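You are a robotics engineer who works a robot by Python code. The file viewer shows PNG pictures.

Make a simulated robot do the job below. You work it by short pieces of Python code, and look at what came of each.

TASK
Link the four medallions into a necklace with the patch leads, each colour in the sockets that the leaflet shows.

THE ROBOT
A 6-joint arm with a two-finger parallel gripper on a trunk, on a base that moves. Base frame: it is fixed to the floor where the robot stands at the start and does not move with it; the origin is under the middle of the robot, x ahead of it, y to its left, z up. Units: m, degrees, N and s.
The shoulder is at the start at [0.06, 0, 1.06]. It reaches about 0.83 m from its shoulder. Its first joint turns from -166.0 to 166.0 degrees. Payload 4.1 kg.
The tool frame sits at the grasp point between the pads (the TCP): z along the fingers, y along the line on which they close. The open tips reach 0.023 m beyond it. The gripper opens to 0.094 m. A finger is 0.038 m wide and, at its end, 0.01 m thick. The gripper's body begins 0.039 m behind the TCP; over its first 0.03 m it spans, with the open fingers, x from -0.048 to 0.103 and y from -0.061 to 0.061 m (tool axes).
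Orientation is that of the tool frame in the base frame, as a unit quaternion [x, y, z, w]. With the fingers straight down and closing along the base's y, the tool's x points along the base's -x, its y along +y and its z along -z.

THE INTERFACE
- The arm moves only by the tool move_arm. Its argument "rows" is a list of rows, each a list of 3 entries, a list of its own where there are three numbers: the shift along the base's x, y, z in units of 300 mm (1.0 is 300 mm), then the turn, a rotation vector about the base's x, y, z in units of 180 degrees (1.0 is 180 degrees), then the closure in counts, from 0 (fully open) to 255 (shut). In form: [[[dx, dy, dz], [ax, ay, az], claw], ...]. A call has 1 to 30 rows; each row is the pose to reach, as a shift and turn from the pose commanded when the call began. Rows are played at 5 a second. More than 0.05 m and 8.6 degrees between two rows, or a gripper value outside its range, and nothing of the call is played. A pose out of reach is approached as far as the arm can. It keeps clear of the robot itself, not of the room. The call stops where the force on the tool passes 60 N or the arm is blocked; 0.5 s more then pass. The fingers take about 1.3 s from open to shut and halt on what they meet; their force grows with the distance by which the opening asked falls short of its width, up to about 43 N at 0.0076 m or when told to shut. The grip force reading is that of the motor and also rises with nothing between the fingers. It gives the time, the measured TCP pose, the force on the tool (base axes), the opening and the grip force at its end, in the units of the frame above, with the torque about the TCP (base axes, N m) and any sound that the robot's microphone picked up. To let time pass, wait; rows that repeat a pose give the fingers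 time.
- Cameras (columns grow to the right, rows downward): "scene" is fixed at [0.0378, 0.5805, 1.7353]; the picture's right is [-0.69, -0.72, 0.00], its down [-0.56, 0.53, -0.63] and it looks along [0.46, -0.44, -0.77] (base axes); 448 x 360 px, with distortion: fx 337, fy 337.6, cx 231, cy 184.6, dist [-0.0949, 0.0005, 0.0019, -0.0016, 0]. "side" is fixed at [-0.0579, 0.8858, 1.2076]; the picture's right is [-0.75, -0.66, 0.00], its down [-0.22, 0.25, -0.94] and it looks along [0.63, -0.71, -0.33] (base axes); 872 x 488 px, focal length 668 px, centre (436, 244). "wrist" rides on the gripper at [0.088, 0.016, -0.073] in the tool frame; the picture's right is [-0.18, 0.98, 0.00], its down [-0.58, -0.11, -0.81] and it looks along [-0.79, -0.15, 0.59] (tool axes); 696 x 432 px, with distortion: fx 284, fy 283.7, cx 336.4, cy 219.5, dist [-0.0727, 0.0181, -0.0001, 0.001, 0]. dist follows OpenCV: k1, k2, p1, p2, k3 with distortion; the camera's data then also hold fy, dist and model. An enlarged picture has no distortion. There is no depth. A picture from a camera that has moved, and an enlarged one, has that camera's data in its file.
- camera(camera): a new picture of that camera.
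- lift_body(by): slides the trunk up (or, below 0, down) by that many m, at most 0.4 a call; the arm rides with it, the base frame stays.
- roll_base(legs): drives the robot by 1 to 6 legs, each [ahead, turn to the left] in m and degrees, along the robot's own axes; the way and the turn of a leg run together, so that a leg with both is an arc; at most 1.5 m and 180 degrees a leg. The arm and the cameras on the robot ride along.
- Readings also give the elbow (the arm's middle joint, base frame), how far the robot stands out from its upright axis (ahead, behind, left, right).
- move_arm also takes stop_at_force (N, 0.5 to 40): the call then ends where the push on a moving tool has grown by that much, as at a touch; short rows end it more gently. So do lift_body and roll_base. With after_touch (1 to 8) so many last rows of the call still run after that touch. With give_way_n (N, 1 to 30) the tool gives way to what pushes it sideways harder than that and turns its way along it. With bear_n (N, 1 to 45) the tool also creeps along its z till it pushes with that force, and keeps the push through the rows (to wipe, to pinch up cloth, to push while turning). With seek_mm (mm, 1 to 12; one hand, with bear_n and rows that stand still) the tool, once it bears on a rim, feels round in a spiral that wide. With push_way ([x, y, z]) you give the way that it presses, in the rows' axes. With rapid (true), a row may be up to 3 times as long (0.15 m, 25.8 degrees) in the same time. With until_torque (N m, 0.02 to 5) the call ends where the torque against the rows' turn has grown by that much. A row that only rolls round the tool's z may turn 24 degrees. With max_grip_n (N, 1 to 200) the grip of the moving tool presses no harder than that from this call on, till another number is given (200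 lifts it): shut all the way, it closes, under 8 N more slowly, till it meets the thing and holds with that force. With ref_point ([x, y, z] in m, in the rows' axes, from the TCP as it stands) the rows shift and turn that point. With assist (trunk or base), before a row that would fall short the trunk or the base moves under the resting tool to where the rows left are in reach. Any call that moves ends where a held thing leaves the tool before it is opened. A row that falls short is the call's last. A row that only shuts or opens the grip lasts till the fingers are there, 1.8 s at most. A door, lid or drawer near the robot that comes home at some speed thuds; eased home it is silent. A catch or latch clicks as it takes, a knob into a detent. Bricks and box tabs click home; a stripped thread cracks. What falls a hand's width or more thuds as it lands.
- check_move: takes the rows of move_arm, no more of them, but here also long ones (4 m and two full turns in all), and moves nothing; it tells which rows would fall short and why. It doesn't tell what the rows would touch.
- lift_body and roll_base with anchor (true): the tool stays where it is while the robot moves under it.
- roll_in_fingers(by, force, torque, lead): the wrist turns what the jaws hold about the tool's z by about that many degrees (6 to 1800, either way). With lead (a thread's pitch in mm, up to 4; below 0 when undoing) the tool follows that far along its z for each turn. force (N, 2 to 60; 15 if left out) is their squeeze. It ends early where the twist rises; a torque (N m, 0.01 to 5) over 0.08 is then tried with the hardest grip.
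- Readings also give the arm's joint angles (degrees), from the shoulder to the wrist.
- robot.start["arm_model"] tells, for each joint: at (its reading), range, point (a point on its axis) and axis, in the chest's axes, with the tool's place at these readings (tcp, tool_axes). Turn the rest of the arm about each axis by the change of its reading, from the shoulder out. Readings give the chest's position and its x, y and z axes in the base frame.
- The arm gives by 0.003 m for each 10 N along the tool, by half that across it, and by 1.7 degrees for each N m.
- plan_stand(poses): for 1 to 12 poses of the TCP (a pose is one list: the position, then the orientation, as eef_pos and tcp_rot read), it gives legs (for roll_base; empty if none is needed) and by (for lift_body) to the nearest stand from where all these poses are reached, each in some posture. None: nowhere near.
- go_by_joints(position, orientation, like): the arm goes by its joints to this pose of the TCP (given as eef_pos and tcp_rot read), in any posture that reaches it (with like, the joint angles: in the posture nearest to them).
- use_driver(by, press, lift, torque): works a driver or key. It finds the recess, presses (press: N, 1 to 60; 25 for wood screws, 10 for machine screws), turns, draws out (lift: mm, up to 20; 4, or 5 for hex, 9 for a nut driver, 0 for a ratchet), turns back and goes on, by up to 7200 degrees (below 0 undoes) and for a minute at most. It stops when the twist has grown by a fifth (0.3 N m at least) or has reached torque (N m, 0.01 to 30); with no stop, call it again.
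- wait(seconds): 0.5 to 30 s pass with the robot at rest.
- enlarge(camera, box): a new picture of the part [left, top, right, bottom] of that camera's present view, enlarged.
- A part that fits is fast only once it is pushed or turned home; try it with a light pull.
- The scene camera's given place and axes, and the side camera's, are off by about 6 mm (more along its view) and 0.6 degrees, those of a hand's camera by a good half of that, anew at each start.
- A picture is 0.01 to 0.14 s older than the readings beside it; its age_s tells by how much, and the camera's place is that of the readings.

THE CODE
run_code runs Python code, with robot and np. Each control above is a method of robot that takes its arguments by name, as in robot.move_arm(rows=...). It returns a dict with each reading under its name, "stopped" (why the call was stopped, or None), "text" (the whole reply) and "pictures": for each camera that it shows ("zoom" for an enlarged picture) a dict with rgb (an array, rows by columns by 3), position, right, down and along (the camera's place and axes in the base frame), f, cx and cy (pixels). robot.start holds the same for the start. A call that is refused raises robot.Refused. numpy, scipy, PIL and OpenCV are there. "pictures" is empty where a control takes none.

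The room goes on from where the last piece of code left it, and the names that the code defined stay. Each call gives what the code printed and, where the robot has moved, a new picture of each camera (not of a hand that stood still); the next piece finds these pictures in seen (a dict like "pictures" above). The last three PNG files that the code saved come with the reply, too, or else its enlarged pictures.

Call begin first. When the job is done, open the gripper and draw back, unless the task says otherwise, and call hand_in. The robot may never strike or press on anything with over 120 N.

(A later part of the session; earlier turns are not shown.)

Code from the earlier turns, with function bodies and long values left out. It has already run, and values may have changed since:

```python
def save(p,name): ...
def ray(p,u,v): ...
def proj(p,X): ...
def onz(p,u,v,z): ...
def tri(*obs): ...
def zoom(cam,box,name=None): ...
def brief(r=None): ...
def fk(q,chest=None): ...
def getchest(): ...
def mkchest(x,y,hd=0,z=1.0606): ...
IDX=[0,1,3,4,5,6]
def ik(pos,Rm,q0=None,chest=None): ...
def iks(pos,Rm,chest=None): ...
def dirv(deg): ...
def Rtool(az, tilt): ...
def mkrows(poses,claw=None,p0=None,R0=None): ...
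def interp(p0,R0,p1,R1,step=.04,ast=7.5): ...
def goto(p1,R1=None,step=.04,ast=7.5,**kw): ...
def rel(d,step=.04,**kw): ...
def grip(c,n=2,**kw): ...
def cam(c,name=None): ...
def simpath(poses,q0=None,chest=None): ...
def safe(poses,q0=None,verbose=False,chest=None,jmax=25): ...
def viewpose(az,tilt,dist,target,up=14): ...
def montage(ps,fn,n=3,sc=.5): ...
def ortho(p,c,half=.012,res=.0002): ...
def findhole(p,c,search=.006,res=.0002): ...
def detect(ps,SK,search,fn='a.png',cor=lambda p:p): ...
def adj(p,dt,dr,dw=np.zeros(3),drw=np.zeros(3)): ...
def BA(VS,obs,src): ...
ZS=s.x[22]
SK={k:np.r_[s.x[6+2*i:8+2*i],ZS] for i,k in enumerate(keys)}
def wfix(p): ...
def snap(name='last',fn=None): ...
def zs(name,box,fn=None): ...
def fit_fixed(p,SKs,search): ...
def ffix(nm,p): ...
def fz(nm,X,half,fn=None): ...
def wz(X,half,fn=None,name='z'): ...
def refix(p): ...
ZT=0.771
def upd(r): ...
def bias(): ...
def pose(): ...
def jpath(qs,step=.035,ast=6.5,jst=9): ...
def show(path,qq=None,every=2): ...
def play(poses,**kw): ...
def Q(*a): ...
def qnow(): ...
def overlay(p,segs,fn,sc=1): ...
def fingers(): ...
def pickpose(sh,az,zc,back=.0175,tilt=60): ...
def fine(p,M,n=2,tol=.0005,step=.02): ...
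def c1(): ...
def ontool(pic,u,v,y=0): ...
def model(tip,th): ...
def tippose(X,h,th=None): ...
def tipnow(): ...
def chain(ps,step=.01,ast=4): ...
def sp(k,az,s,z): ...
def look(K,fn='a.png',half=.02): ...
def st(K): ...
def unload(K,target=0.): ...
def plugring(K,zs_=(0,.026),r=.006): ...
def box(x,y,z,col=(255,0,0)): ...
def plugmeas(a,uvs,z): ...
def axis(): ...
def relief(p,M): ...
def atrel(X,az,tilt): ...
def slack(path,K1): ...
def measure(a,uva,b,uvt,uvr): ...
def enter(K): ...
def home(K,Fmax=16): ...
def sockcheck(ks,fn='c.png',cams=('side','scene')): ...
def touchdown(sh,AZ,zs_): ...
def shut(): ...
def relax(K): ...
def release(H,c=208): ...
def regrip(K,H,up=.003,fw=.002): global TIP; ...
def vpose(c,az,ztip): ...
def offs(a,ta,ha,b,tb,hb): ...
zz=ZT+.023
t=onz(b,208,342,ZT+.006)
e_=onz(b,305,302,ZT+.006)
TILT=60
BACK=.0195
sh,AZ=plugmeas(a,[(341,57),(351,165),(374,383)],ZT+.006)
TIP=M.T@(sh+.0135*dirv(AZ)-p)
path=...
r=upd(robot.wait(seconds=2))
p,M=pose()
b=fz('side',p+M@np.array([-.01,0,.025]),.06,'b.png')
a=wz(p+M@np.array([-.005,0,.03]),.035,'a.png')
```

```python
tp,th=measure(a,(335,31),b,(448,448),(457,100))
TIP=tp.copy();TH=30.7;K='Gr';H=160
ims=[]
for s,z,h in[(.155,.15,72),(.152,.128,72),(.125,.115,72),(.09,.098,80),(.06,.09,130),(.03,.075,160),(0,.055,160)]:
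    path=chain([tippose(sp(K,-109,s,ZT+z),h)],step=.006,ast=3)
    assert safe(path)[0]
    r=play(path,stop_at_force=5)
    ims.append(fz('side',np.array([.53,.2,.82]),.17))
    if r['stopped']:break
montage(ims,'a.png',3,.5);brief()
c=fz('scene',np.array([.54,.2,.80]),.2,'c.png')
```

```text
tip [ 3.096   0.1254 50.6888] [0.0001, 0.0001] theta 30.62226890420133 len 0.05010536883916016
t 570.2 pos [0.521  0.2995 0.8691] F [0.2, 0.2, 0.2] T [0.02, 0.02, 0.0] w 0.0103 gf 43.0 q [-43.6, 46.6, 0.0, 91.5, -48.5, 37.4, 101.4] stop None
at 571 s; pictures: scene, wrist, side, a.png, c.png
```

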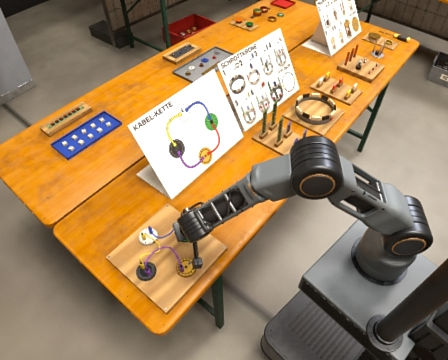

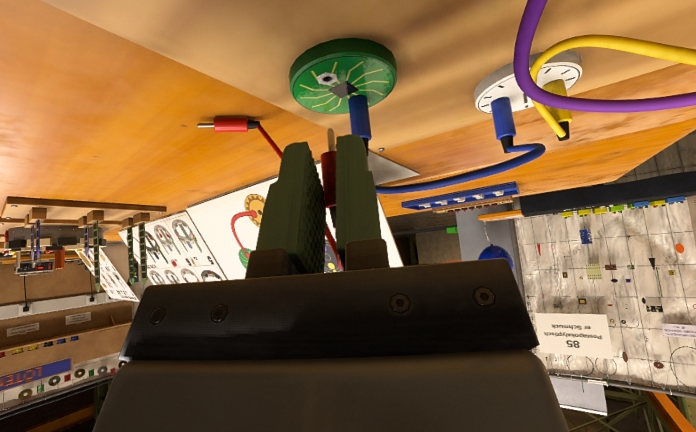

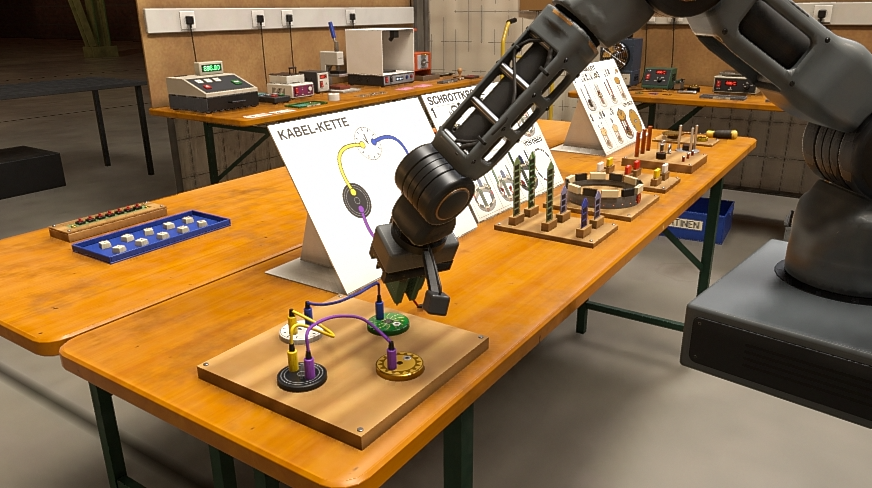

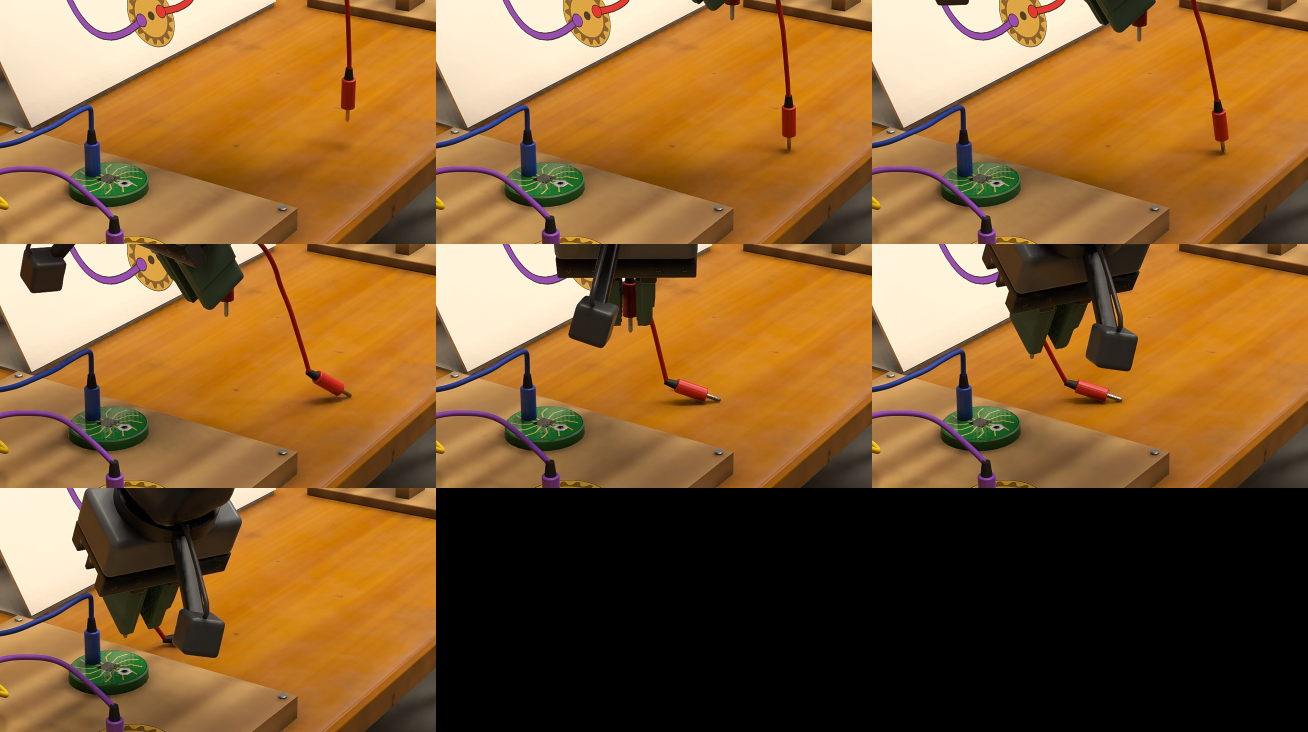

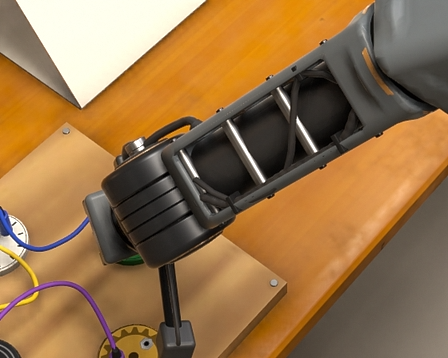

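```python
goto(*tippose(SK[K]+[0,0,.008],H),step=.004,stop_at_force=4)
fine(*tippose(SK[K]+[0,0,.004],H),n=1,step=.005);upd(robot.wait(seconds=.5));st(K);print(bias())
a=look(K);b=fz('side',SK[K]+[0,0,.012],.05)
overlay(b,[([tipnow()],(0,255,255)),([SK[K]],(255,0,0))],'b.png',1.3)
```

```text
err mm [-1.11 -0.68  0.31] deg 0.39
tip-sock mm [-1.   -0.5   4.38] F [-0.4, -0.6, -0.1] T [-0.01, 0.01, -0.02] w 0.0103 []
[ 0.0003  0.0006 -0.0009]
at 574 s; pictures: scene, wrist, side, a.png, b.png
```

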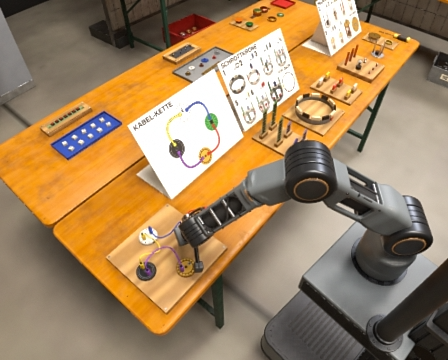

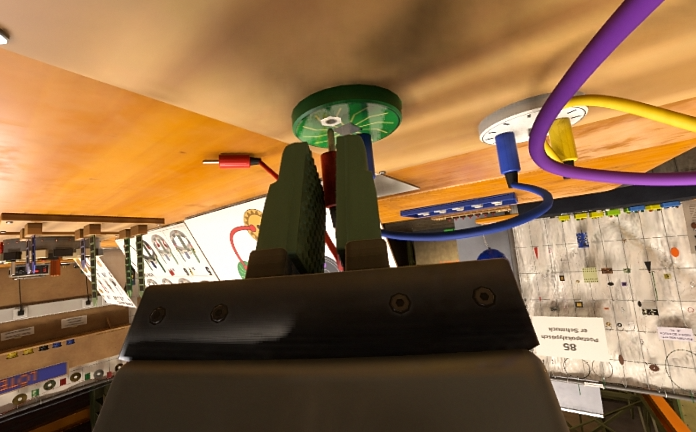

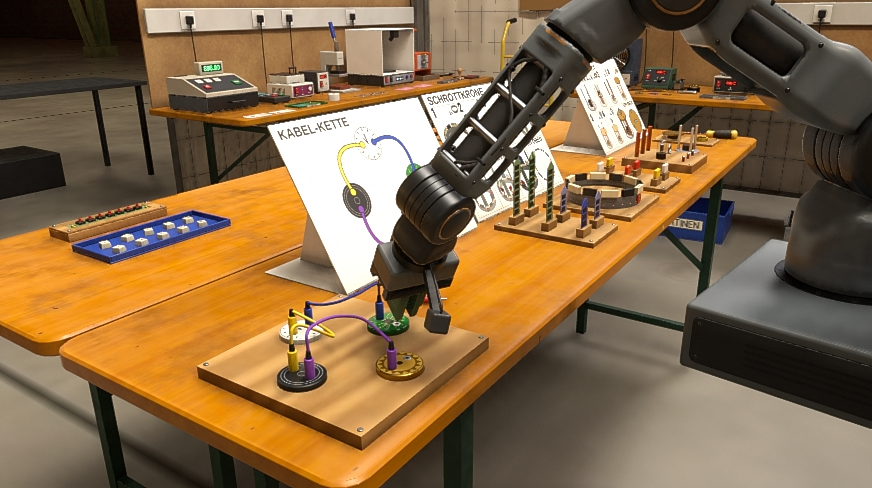

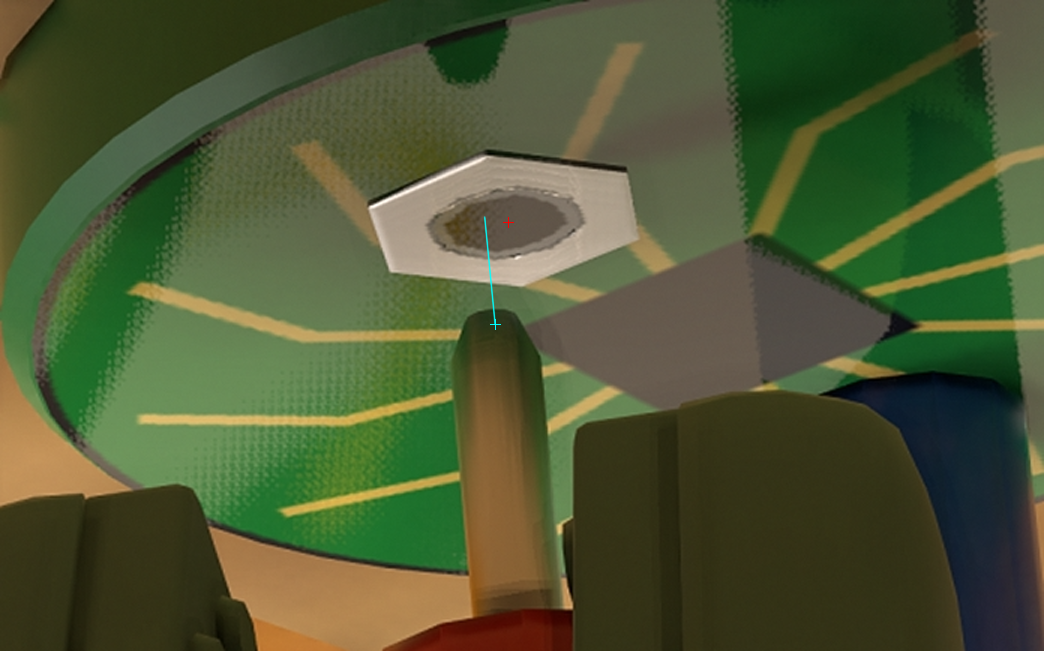

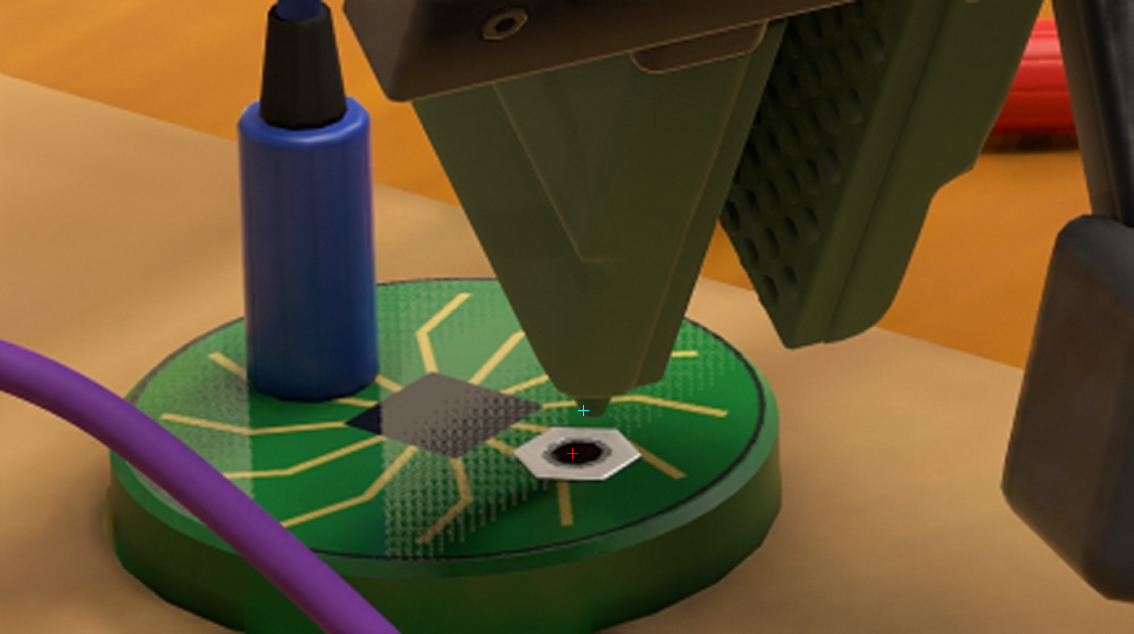

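```python
d=offs(a,(491,318),(505,222),b,(591,414),(578,453))
p,M=pose()
rel(.001*M[:,1]-.0009*dirv(H)+[0,0,-.001],step=.001);upd(robot.wait(seconds=.7));st(K)
a=look(K);b=fz('side',SK[K]+[0,0,.012],.05)
overlay(b,[([tipnow()],(0,255,255)),([SK[K]],(255,0,0))],'b.png',1.3)
```

```text
(array([0.5418, 0.292 , 0.8024]), [0.0001, 0.0001]) (array([0.5434, 0.2922, 0.7981]), [0.0, 0.0]) d [ 1.6332  0.149  -4.337 ] lat 0.689870763716068 along h -1.4837806614641995
tip-sock mm [ 0.74 -0.16  3.5 ] F [-0.1, 1.1, -0.4] T [-0.01, -0.03, 0.01] w 0.0103 []
at 576 s; pictures: scene, wrist, side, a.png, b.png
```

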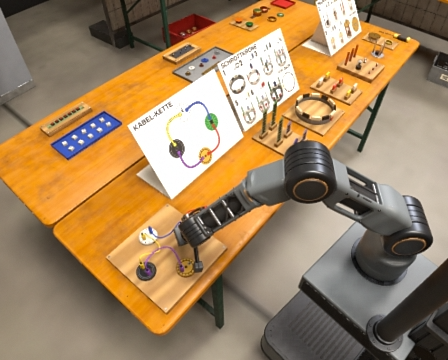

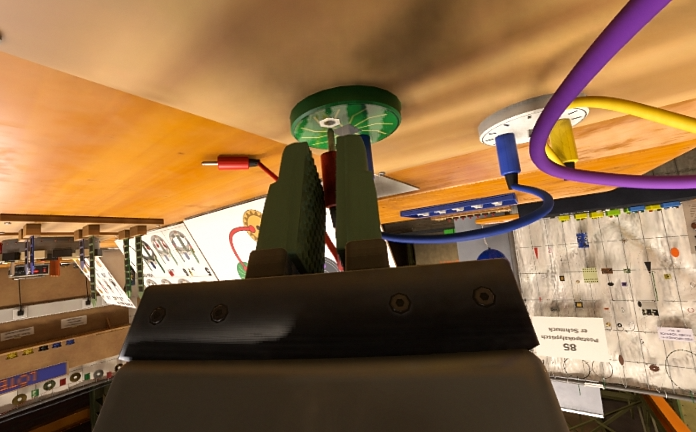

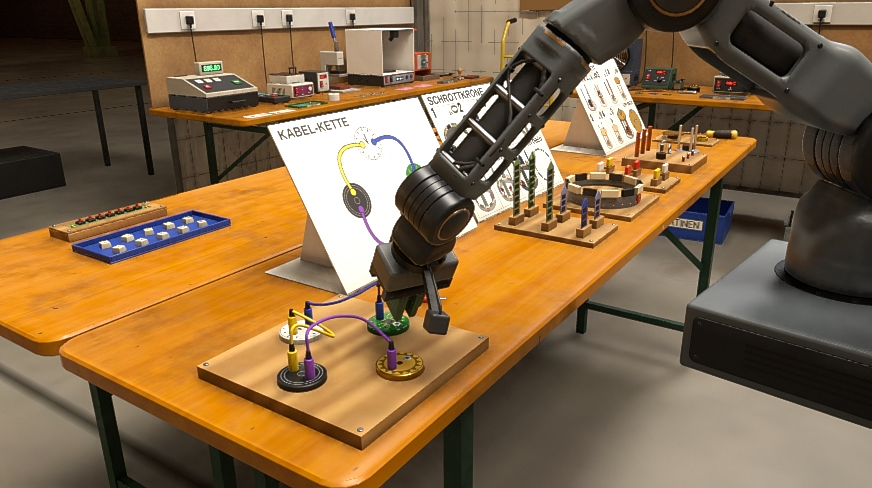

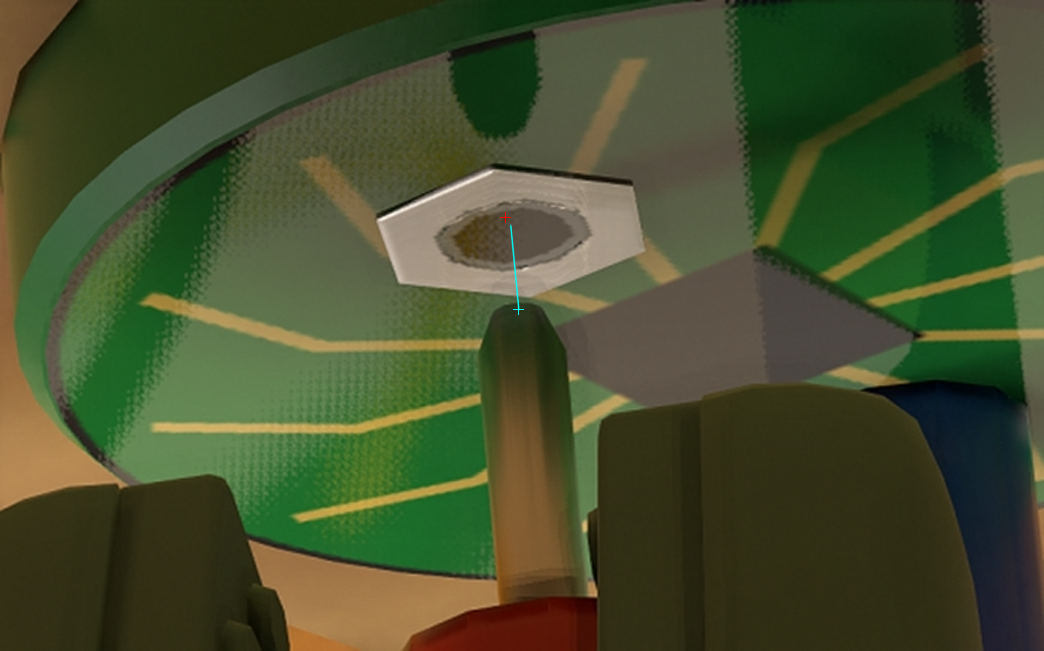

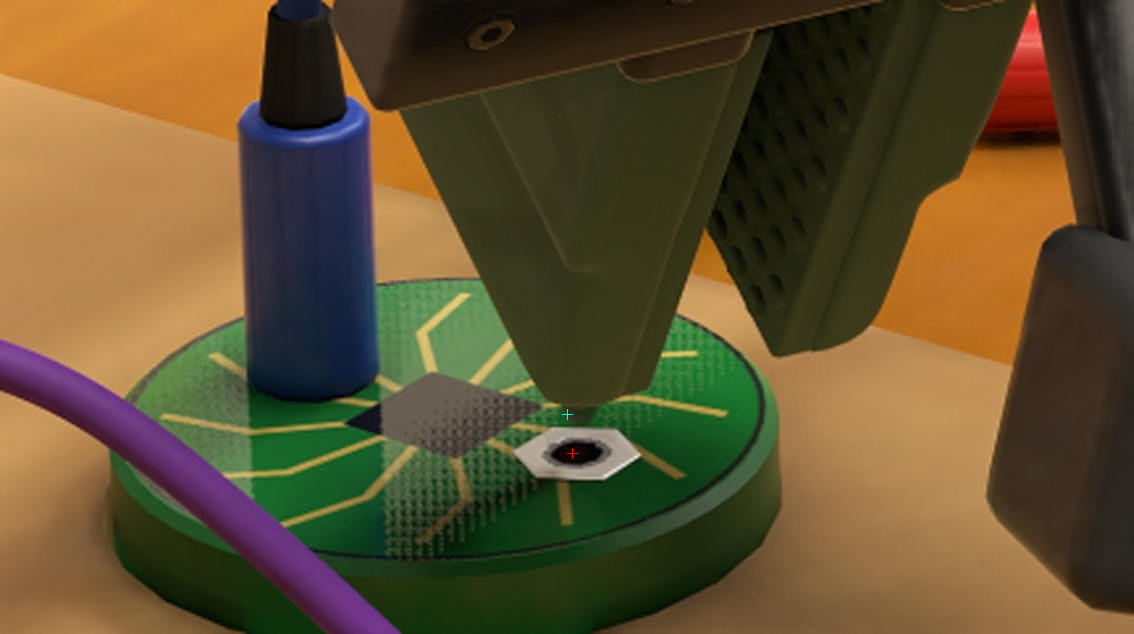

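```python
r=enter(K)
if tipnow()[2]-ZS<-.0025: home(K,16)
a=look(K);b=fz('side',SK[K]+[0,0,.012],.08,'b.png')
```

```text
tip-sock mm [ 0.63 -0.62 -4.63] F [-0.3, -0.3, 2.6] T [0.0, -0.04, -0.01] w 0.0103 []
tip-sock mm [ 0.68  0.31 -7.2 ] F [-0.5, -0.5, 1.9] T [-0.06, -0.05, 0.01] w 0.0103 []
tip-sock mm [ 0.79 -0.76 -8.72] F [-0.7, -0.7, 4.4] T [-0.05, -0.07, -0.06] w 0.0103 []
tip-sock mm [ 0.84 -0.25 -9.57] F [0.2, -1.6, 7.3] T [-0.13, -0.14, -0.02] w 0.0103 []
tip-sock mm [  0.45  -0.13 -13.46] F [-0.4, -1.6, 8.8] T [-0.17, -0.2, -0.06] w 0.0103 []
tip-sock mm [  1.43  -0.24 -13.5 ] F [0.6, -1.0, 8.7] T [-0.11, -0.19, 0.0] w 0.0103 ['heard: snap']
tip-sock mm [  1.25  -0.32 -13.69] F [0.6, -2.1, 8.6] T [-0.1, -0.16, -0.07] w 0.0103 []
tip-sock mm [  0.51   0.08 -15.54] F [-0.7, -1.8, 11.9] T [-0.14, -0.17, -0.05] w 0.0103 []
tip-sock mm [  0.87  -0.23 -15.89] F [0.3, -2.3, 16.0] T [-0.23, -0.21, -0.06] w 0.0103 []
tip-sock mm [  1.2   -0.49 -15.78] F [-0.8, -3.1, 16.3] T [-0.17, -0.26, -0.12] w 0.0103 []
at 585 s; pictures: scene, wrist, side, a.png, b.png
```

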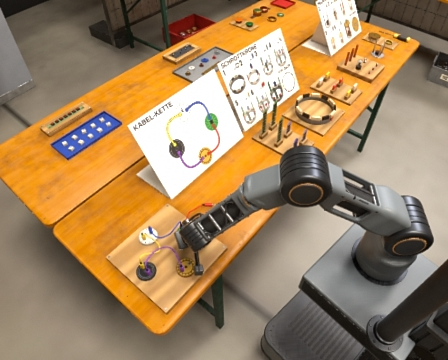

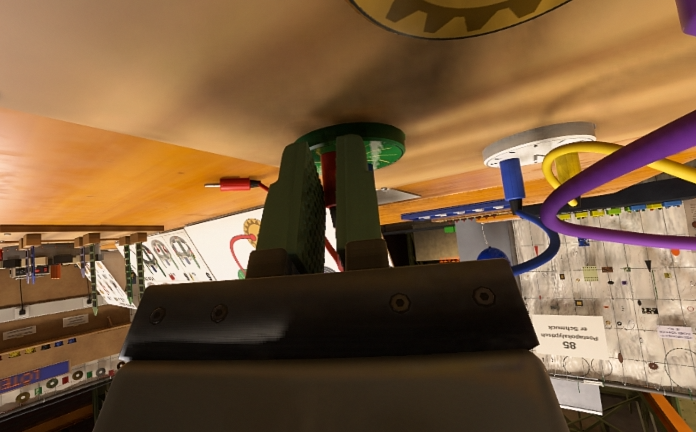

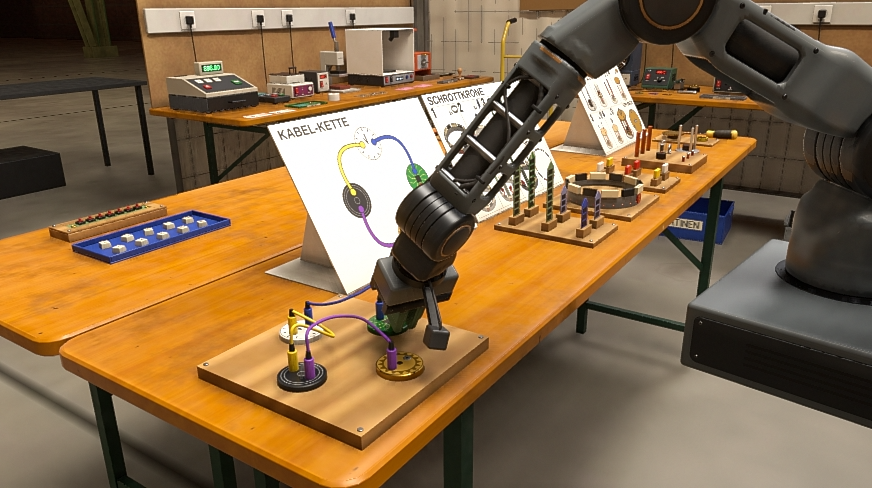

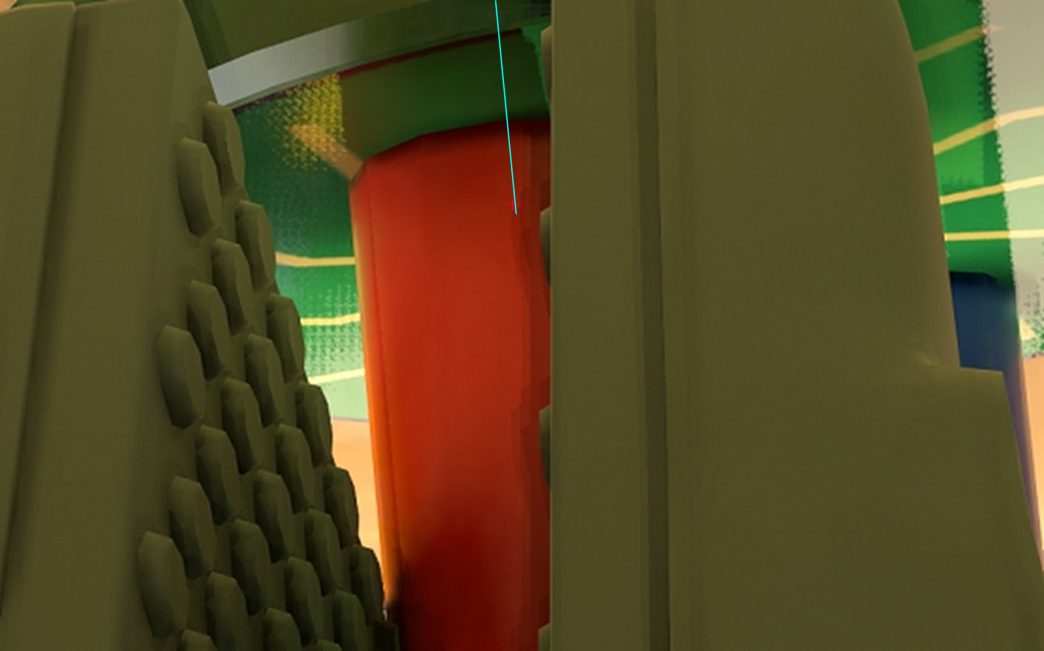

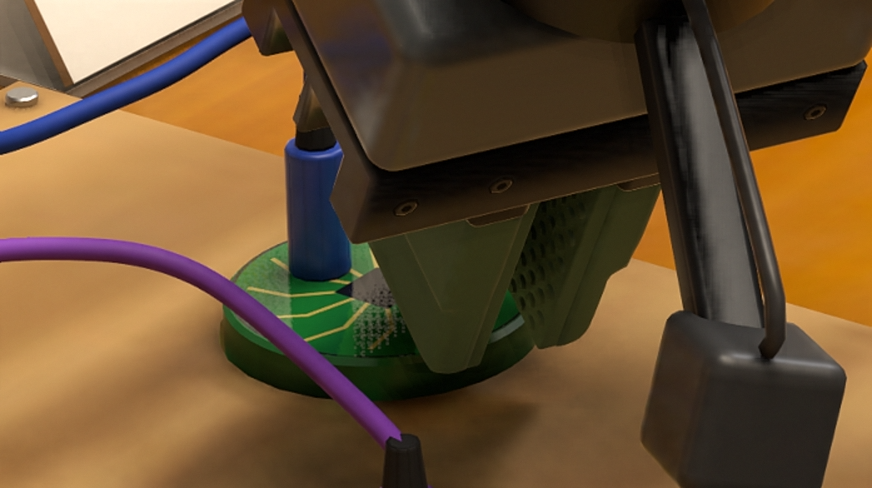

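```python
relax(K)
grip(200,n=2);rel(.018*dirv(H)+[0,0,.012],step=.005);rel(.01*dirv(H+30)+[0,0,.10],step=.015);brief()
path=chain([(np.array([.49,.24,.99]),Rtool(170,0)),(np.array([.53,.14,.98]),Rtool(215,15))],step=.03,ast=6);print(safe(path));play(path);brief()
grip(120)
c=fz('side',np.array([.56,.22,.80]),.16,'c.png');a=wz(np.array([.59,.16,.777]),.08,'a.png')
```

```text
tip-sock mm [  1.21   0.34 -15.67] F [0.3, -2.7, 10.0] T [-0.13, -0.22, -0.05] w 0.0103 []
tip-sock mm [  1.25  -0.49 -15.55] F [0.3, -1.8, 6.7] T [-0.12, -0.18, -0.05] w 0.0103 []
tip-sock mm [  1.2   0.3 -15.2] F [0.3, -0.4, 4.8] T [-0.09, -0.07, 0.01] w 0.0103 []
tip-sock mm [  1.69  -0.36 -15.55] F [0.9, -0.8, 0.5] T [-0.01, -0.04, -0.02] w 0.0103 []
t 591.0 pos [0.4962 0.3034 0.9386] F [0.4, -0.7, -0.6] T [-0.01, 0.0, 0.02] w 0.0205 gf 0.0 q [-45.9, 36.4, 0.0, 95.9, -43.3, 42.4, 96.3] stop None
(True, array([-20.4408,  37.6867,   0.    ,  81.7624,  -3.9838,  75.0979,
       -13.5713]), np.float64(10.990790135704017))
t 594.1 pos [0.5289 0.1403 0.9801] F [0.1, 0.9, 0.3] T [0.04, -0.04, 0.05] w 0.0205 gf 0.0 q [-20.5, 37.5, 0.0, 82.1, -4.1, 75.0, -13.5] stop None
at 595 s; pictures: scene, wrist, side, c.png, a.png
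```

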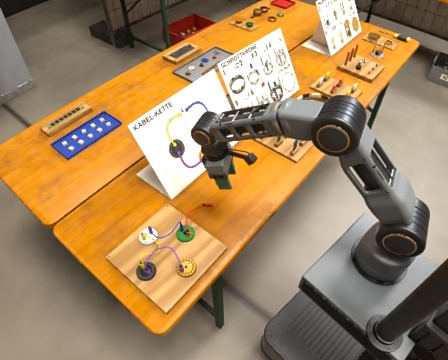

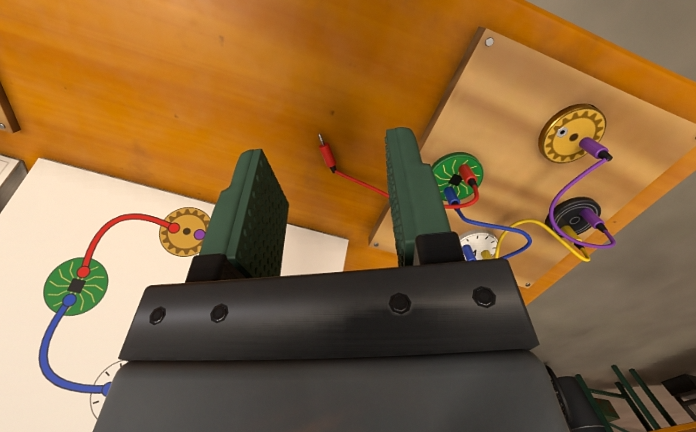

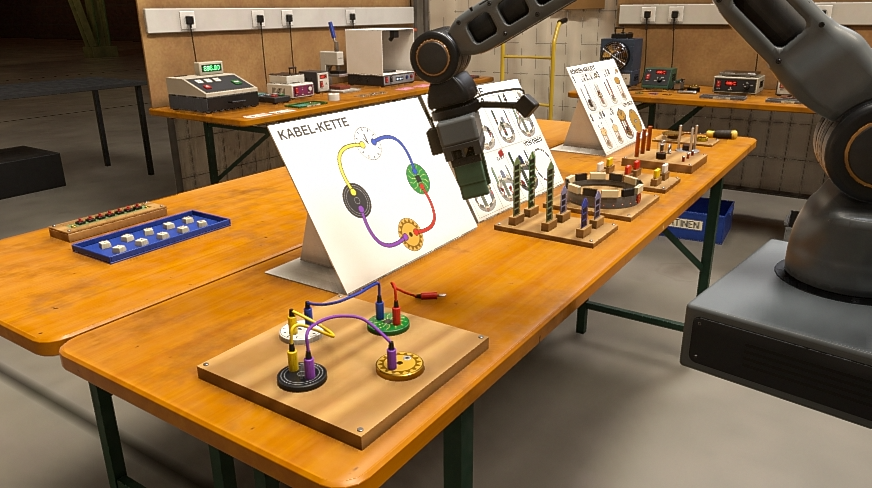

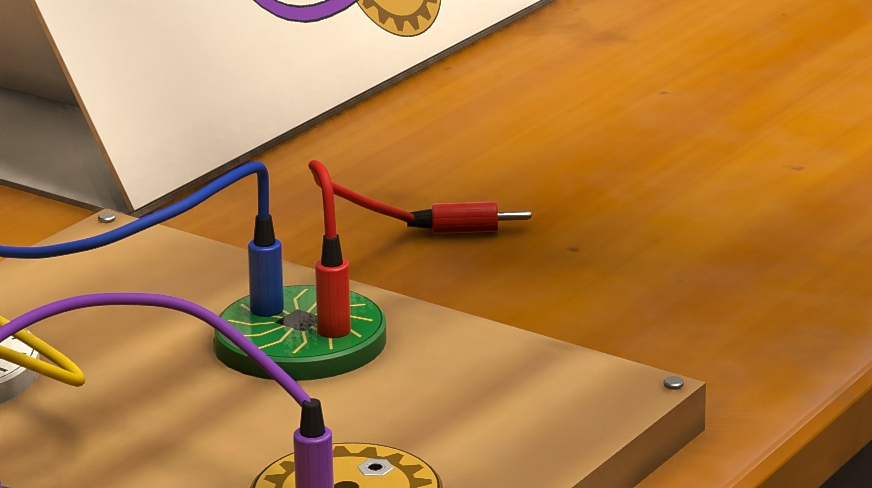

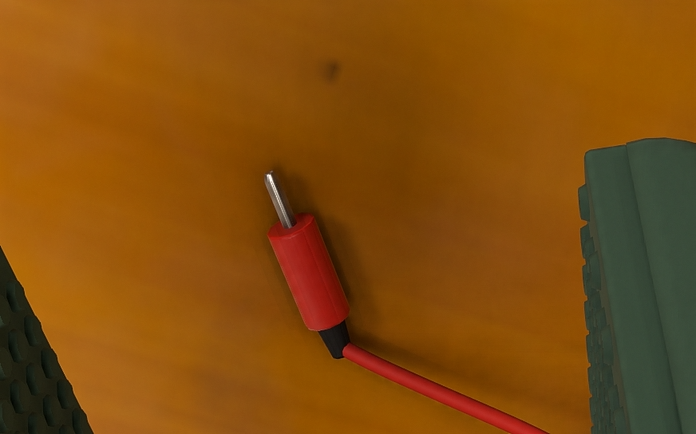

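```python
t=tri((a,269,173),(c,531,215));e_=tri((a,342,353),(c,410,219));print(t,e_)
t=onz(a,269,173,ZT+.006);e_=onz(a,342,353,ZT+.006);AZ=np.degrees(np.arctan2(*(t-e_)[[1,0]]));sh=t-.0135*dirv(AZ);print(AZ,sh)
LB0=np.array([.7135,.2347,.773]);LB1=np.array([.7659,-.1736,.773]);LT0=np.array([.797,.300,1.049])
nl=np.cross(LB1-LB0,LT0-LB0);nl/=np.linalg.norm(nl);nl*=-np.sign(nl[0]);print(nl)
for tl in(55,60):
    p,M=pickpose(sh,AZ,ZT,.02,tl)
    for nm,v in[('wrist',(0,0,-.177)),('bulge',(-.048,-.016,-.048)),('bulge',(-.048,.016,-.048)),('bulge2',(-.048,.016,-.083)),('body',(-.025,-.052,-.09)),('body',(-.025,.052,-.09))]:
        X=p+M@np.array(v);print(tl,nm,X,'leaf dist',round((X-LB0)@nl,3),'board',round((X-[.4322,.2269,0])@dirv(97),3))
    for ch in[(0.01,-0.012,0,1.06),(0.0,0.35,0,1.06),(-0.03,0.38,0,1.06)]:print([q.round()[IDX] for q in iks(p,M,mkchest(*ch))])
```

```text
(array([0.5865, 0.1378, 0.7771]), [0.0008, 0.0008]) (array([0.6209, 0.1721, 0.7775]), [0.0012, 0.0012])
-135.4066099542659 [0.5969 0.1477 0.777 ]
[-0.9418 -0.1209  0.3135]
55 wrist [0.7201 0.2691 0.9013] leaf dist 0.03 board 0.007
55 bulge [0.6757 0.2029 0.788 ] leaf dist 0.044 board -0.054
55 bulge [0.6532 0.2257 0.788 ] leaf dist 0.063 board -0.028
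55 bulge2 [0.6736 0.2458 0.808 ] leaf dist 0.047 board -0.011
55 body [0.7161 0.1921 0.8309] leaf dist 0.021 board -0.069
55 body [0.643  0.2662 0.8309] leaf dist 0.081 board 0.013
[]
[]
[]
60 wrist [0.7278 0.2767 0.8875] leaf dist 0.017 board 0.013
60 bulge [0.6765 0.2037 0.7814] leaf dist 0.041 board -0.053
60 bulge [0.6541 0.2265 0.7814] leaf dist 0.06 board -0.027
60 bulge2 [0.6756 0.2478 0.7989] leaf dist 0.042 board -0.009
60 body [0.7195 0.1955 0.8223] leaf dist 0.015 board -0.066
60 body [0.6465 0.2696 0.8223] leaf dist 0.074 board 0.016
[]
[]
[]
at 595 s; pictures: none, as the robot has not moved
```

```python
cen=sh-.007*dirv(AZ)
grip(180)
path=chain([vpose(cen,AZ,ZT+.10),vpose(cen,AZ,ZT+.02)],step=.015,ast=5);print(safe(path));r=play(path,stop_at_force=3);brief()
a=wz(cen,.05,'a.png');b=fz('side',cen+[0,0.03,.03],.12,'b.png')
```

```text
(True, array([-17.9378,  58.7017,   0.    ,  73.6779,   0.0127,  47.6225,
       -27.1893]), np.float64(2.6466287447797896))
t 604.7 pos [0.6005 0.1523 0.8122] F [0.1, 0.1, 0.0] T [0.01, 0.0, 0.0] w 0.0274 gf 0.0 q [-17.9, 58.8, 0.0, 73.8, 0.1, 47.7, -27.1] stop None
at 605 s; pictures: scene, wrist, side, a.png, b.png
```

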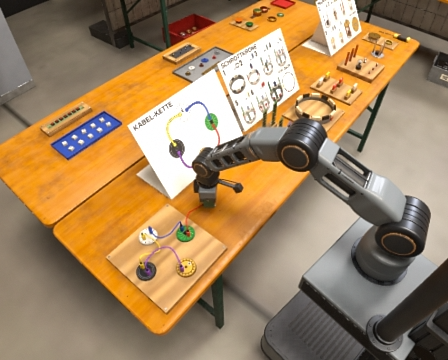

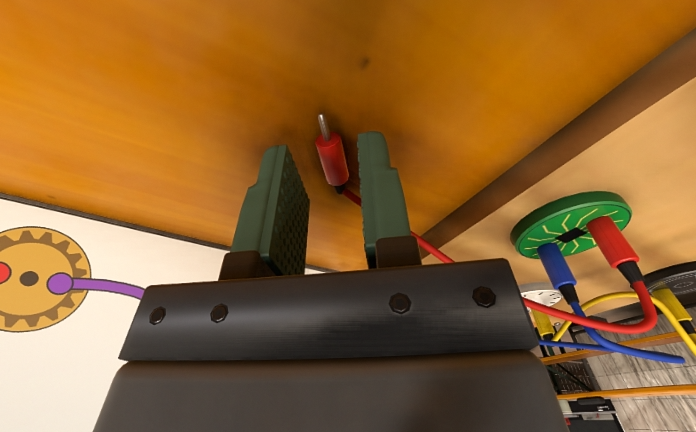

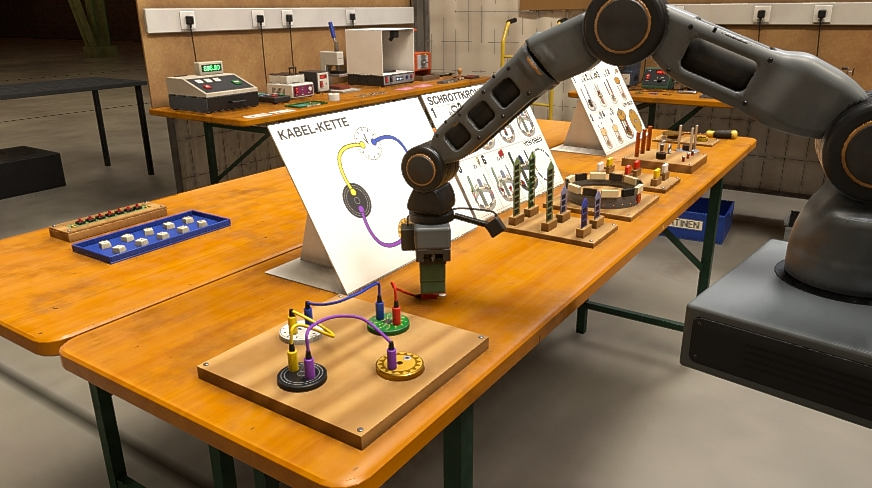

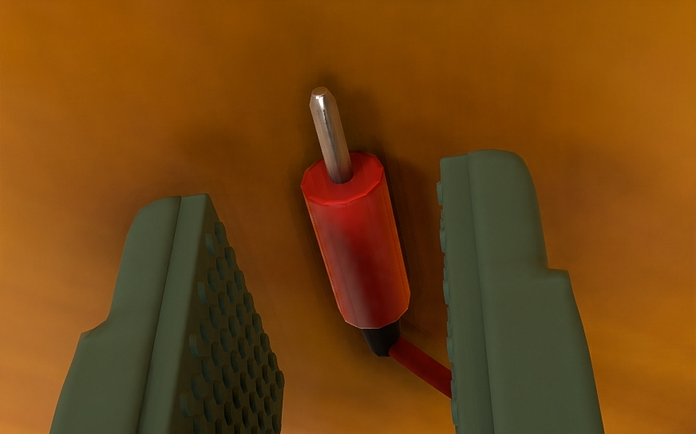

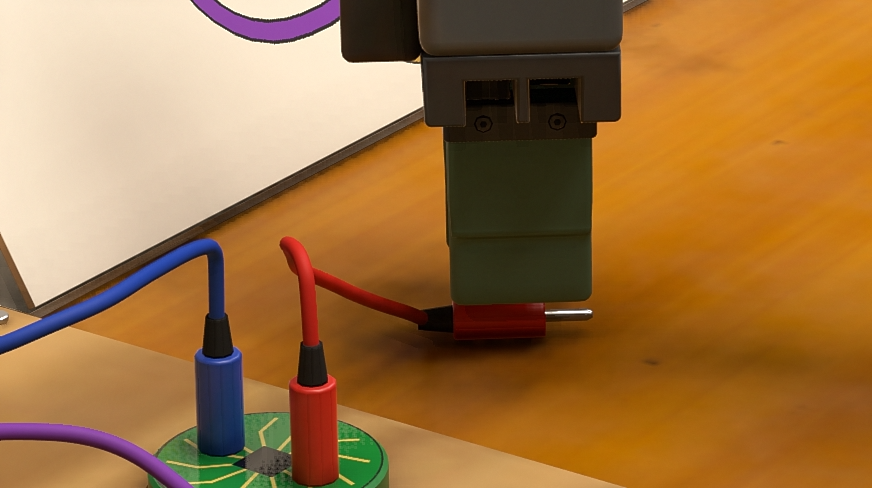

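```python
goto(*vpose(cen,AZ,ZT+.006),step=.004,stop_at_force=2.5)
r=rel([0,0,-.010],step=.001,stop_at_force=2.5);brief()
rel([0,0,.0007]);shut();rel([0,0,.005],step=.003)
def vrel(E,az,z): c=np.array([E[0],E[1],0])+.029*dirv(az);return vpose(c,az,z)
path=chain([vrel([.60,.16],-100,ZT+.006),vrel([.565,.148],-66,ZT+.005)],step=.005,ast=4);print(safe(path));r=play(path,stop_at_force=3);brief()
upd(robot.wait(seconds=8))
r=rel([0,0,-.009],step=.001,stop_at_force=2.5);rel([0,0,.0004]);grip(210,n=1);grip(170);rel([0,0,.025],step=.005);upd(robot.wait(seconds=2));rel([0,0,.10],step=.02);brief()
c=fz('side',np.array([.56,.20,.80]),.16,'c.png');a=wz(np.array([.58,.13,.777]),.08,'a.png')
```

```text
STOPPED stopped in row 10: the force on the tool changed by as much as was asked; the commanded pose now lies on the row's line, as far along as the tool got
t 608.4 pos [0.6008 0.1525 0.7927] F [1.0, 0.7, 0.1] T [-0.02, 0.0, 0.02] w 0.0274 gf 0.1 q [-17.8, 61.0, 0.0, 73.3, 0.4, 45.5, -27.5] stop stopped in row 10: the force on the tool changed by as much as was asked; the commanded pose now lies on the row's line, as far along as the tool got
t 611.3 pos [0.6005 0.1525 0.7926] F [0.6, 0.0, -0.2] T [0.01, 0.04, 0.0] w 0.0107 gf 42.7 q [-17.9, 60.9, 0.0, 73.5, 0.0, 45.3, -27.4] stop None
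[0.6148 0.1659 0.771 ]
(True, array([-15.5241,  55.5582,   0.    ,  83.5114,   0.014 ,  40.9327,
       -99.0109]), np.float64(4.140487216990103))
t 616.0 pos [0.5755 0.1203 0.7996] F [0.1, -0.2, 0.2] T [-0.02, -0.03, 0.0] w 0.0108 gf 43.4 q [-15.4, 55.3, 0.0, 83.9, 0.0, 40.6, -99.2] stop None
STOPPED stopped in row 9: the force on the tool changed by as much as was asked; the commanded pose now lies on the row's line, as far along as the tool got
t 633.3 pos [0.5757 0.12   0.9183] F [-0.3, -0.5, -0.2] T [0.0, 0.01, 0.02] w 0.0313 gf 0.1 q [-15.3, 41.5, 0.0, 85.7, 0.0, 52.7, -99.2] stop None
at 633 s; pictures: scene, wrist, side, c.png, a.png
```

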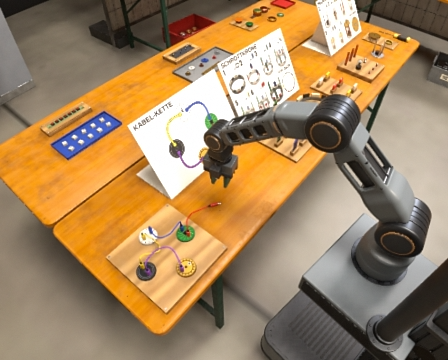

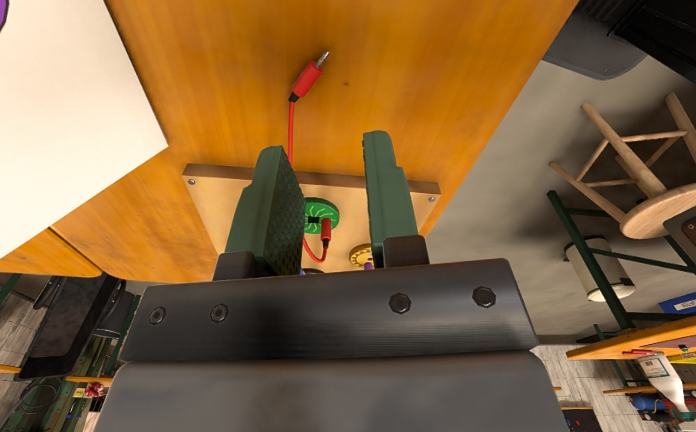

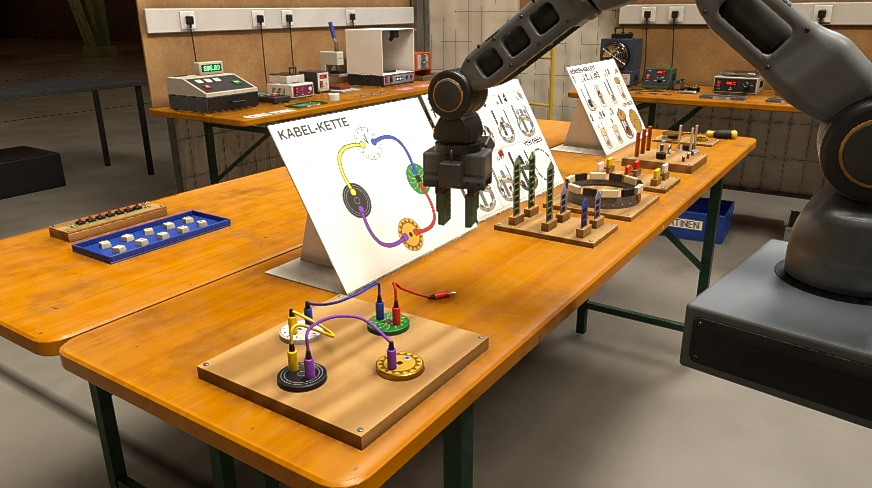

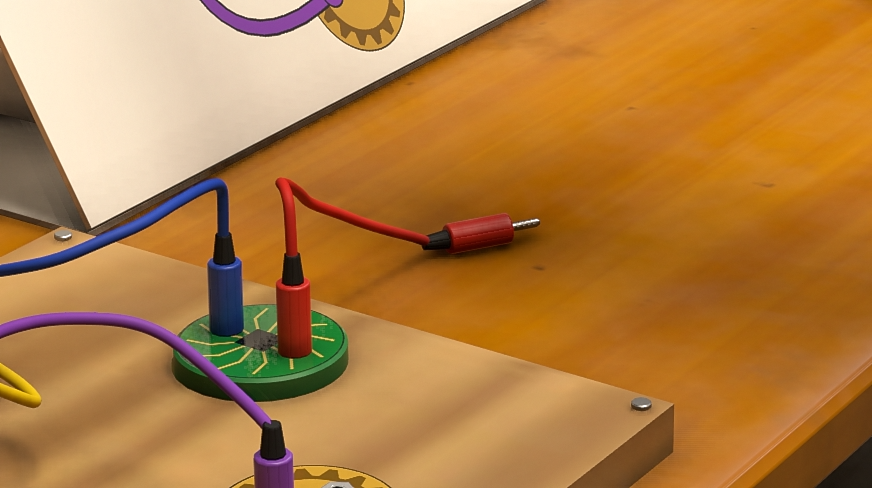

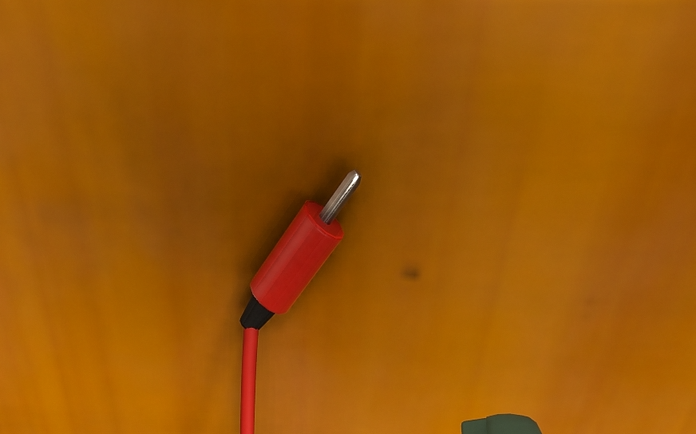

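```python
print(tri((a,355,172),(c,539,222)),tri((a,248,323),(c,425,243)))
t=onz(a,355,172,ZT+.006);e_=onz(a,248,323,ZT+.006);AZ=np.degrees(np.arctan2(*(t-e_)[[1,0]]));sh=t-.0135*dirv(AZ);print(AZ,sh)
for tl in(56,):
    p,M=pickpose(sh,AZ,ZT,.02,tl)
    for nm,v in[('wrist',(0,0,-.177)),('bulge',(-.048,-.016,-.048)),('bulge',(-.048,.016,-.048)),('bulge2',(-.048,.016,-.083)),('body',(-.025,-.052,-.09)),('body',(-.025,.052,-.09))]:
        X=p+M@np.array(v);print(tl,nm,X,'leaf dist',round((X-LB0)@nl,3),'board',round((X-[.4322,.2269,0])@dirv(97),3))
TIP=np.array([.005,0,.047]);TH=34
tests=[('p2',p,M)]+[('Er%d'%h,*tippose(SK['Er']+[0,0,z],h,34)) for h in(-130,-145) for z in(-.014,.05)]
for ch in[(0.03,0.33,0,1.06),(0.03,0.40,0,1.06),(0.03,0.40,0,1.0),(0.05,0.45,0,1.0)]:
    C=mkchest(*ch);print(ch)
    for k,p_,M_ in tests:
        print(' ',k,[list(q.round().astype(int)[IDX].tolist()) for q in iks(p_,M_,C) if q[5]>0])
```

```text
(array([0.5809, 0.118 , 0.7765]), [0.0007, 0.0007]) (array([0.6015, 0.1621, 0.7766]), [0.0004, 0.0004])
-114.88793479421771 [0.5872 0.1304 0.777 ]
56 wrist [0.6609 0.2893 0.8986] leaf dist 0.082 board 0.034
56 bulge [0.6417 0.2099 0.7867] leaf dist 0.075 board -0.042
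56 bulge [0.6127 0.2234 0.7867] leaf dist 0.101 board -0.025
56 bulge2 [0.6249 0.2497 0.8062] leaf dist 0.092 board -0.001
56 body [0.6836 0.2147 0.8292] leaf dist 0.048 board -0.043
56 body [0.5892 0.2585 0.8292] leaf dist 0.132 board 0.012
(0.03, 0.33, 0, 1.06)
  p2 [[4, 74, 62, -52, 79, -42]]
  Er-130 [[13, 35, 134, 100, 30, -161]]
  Er-130 [[13, 22, 137, 82, 30, -140]]
  Er-145 [[10, 33, 139, 126, 29, -169]]
  Er-145 [[10, 19, 142, 105, 24, -146]]
(0.03, 0.4, 0, 1.06)
  p2 [[11, 76, 58, -56, 76, -47]]
  Er-130 [[25, 36, 130, 84, 33, -155]]
  Er-130 [[25, 24, 132, 69, 35, -138]]
  Er-145 [[23, 34, 135, 107, 30, -162]]
  Er-145 [[23, 21, 138, 88, 28, -140]]
(0.03, 0.4, 0, 1.0)
  p2 [[11, 67, 63, -55, 78, -49]]
  Er-130 [[25, 25, 132, 70, 35, -139]]
  Er-130 [[25, 14, 132, 57, 40, -122]]
  Er-145 [[23, 22, 138, 89, 28, -142]]
  Er-145 [[23, 10, 138, 68, 31, -118]]
(0.05, 0.45, 0, 1.0)
  p2 [[16, 65, 66, -59, 74, -50]]
  Er-130 [[34, 26, 130, 63, 39, -140]]
  Er-130 [[34, 15, 130, 53, 45, -126]]
  Er-145 [[33, 23, 137, 79, 32, -141]]
  Er-145 [[33, 11, 136, 62, 36, -121]]
at 633 s; pictures: none, as the robot has not moved
```

```python
path=chain([(np.array([.50,.08,1.02]),Rtool(-110,0)),(np.array([.27,-.01,1.13]),Rtool(180,0))],step=.03,ast=6);print(safe(path));play(path);brief()
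r=upd(robot.roll_base(legs=[[0,87.5],[0.393,0],[0,-87]]));brief();print(r['robot x, y, heading'],r['chest position'])
r=upd(robot.lift_body(by=-0.05));brief();print(r['chest position'])
TILT=56;BACK=.020
path=chain([(np.array([.42,.25,1.05]),Rtool(-150,0)),(np.array([.55,.14,.97]),Rtool(AZ,25)),pickpose(sh,AZ,ZT+.10,BACK,50),pickpose(sh,AZ,ZT+.05,BACK,TILT)],step=.025,ast=5);print(safe(path))
```

```text
(True, array([ -1.8383, -32.2071,   0.    , 134.5394,   0.0098,  77.6599,
         1.3082]), np.float64(5.395512138411689))
t 637.8 pos [ 0.2696 -0.0093  1.13  ] F [1.0, -1.5, -0.3] T [-0.04, -0.01, 0.0] w 0.0313 gf 0.0 q [-1.6, -32.5, 0.0, 134.8, -0.1, 77.7, 1.3] stop None
t 647.7 pos [0.2956 0.3898 1.1302] F [0.7, 0.1, -0.5] T [-0.05, 0.0, -0.01] w 0.0313 gf 0.0 q [-1.5, -32.3, 0.0, 134.6, 0.2, 77.7, 1.1] stop None
[0.0373, 0.3884, -0.2] [0.0356, 0.3843, 1.0601]
t 648.8 pos [0.2969 0.3896 1.0805] F [0.3, 0.1, 1.0] T [0.0, -0.01, 0.0] w 0.0313 gf 0.1 q [-1.5, -32.3, 0.0, 135.0, 0.2, 77.3, 1.2] stop None
[0.0365, 0.3848, 1.0133]
(True, array([  9.4726,  60.56  ,   0.    ,  69.0119, -54.4971,  79.1834,
       -49.2077]), np.float64(8.451767698168297))
at 649 s; pictures: scene, wrist, side
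```

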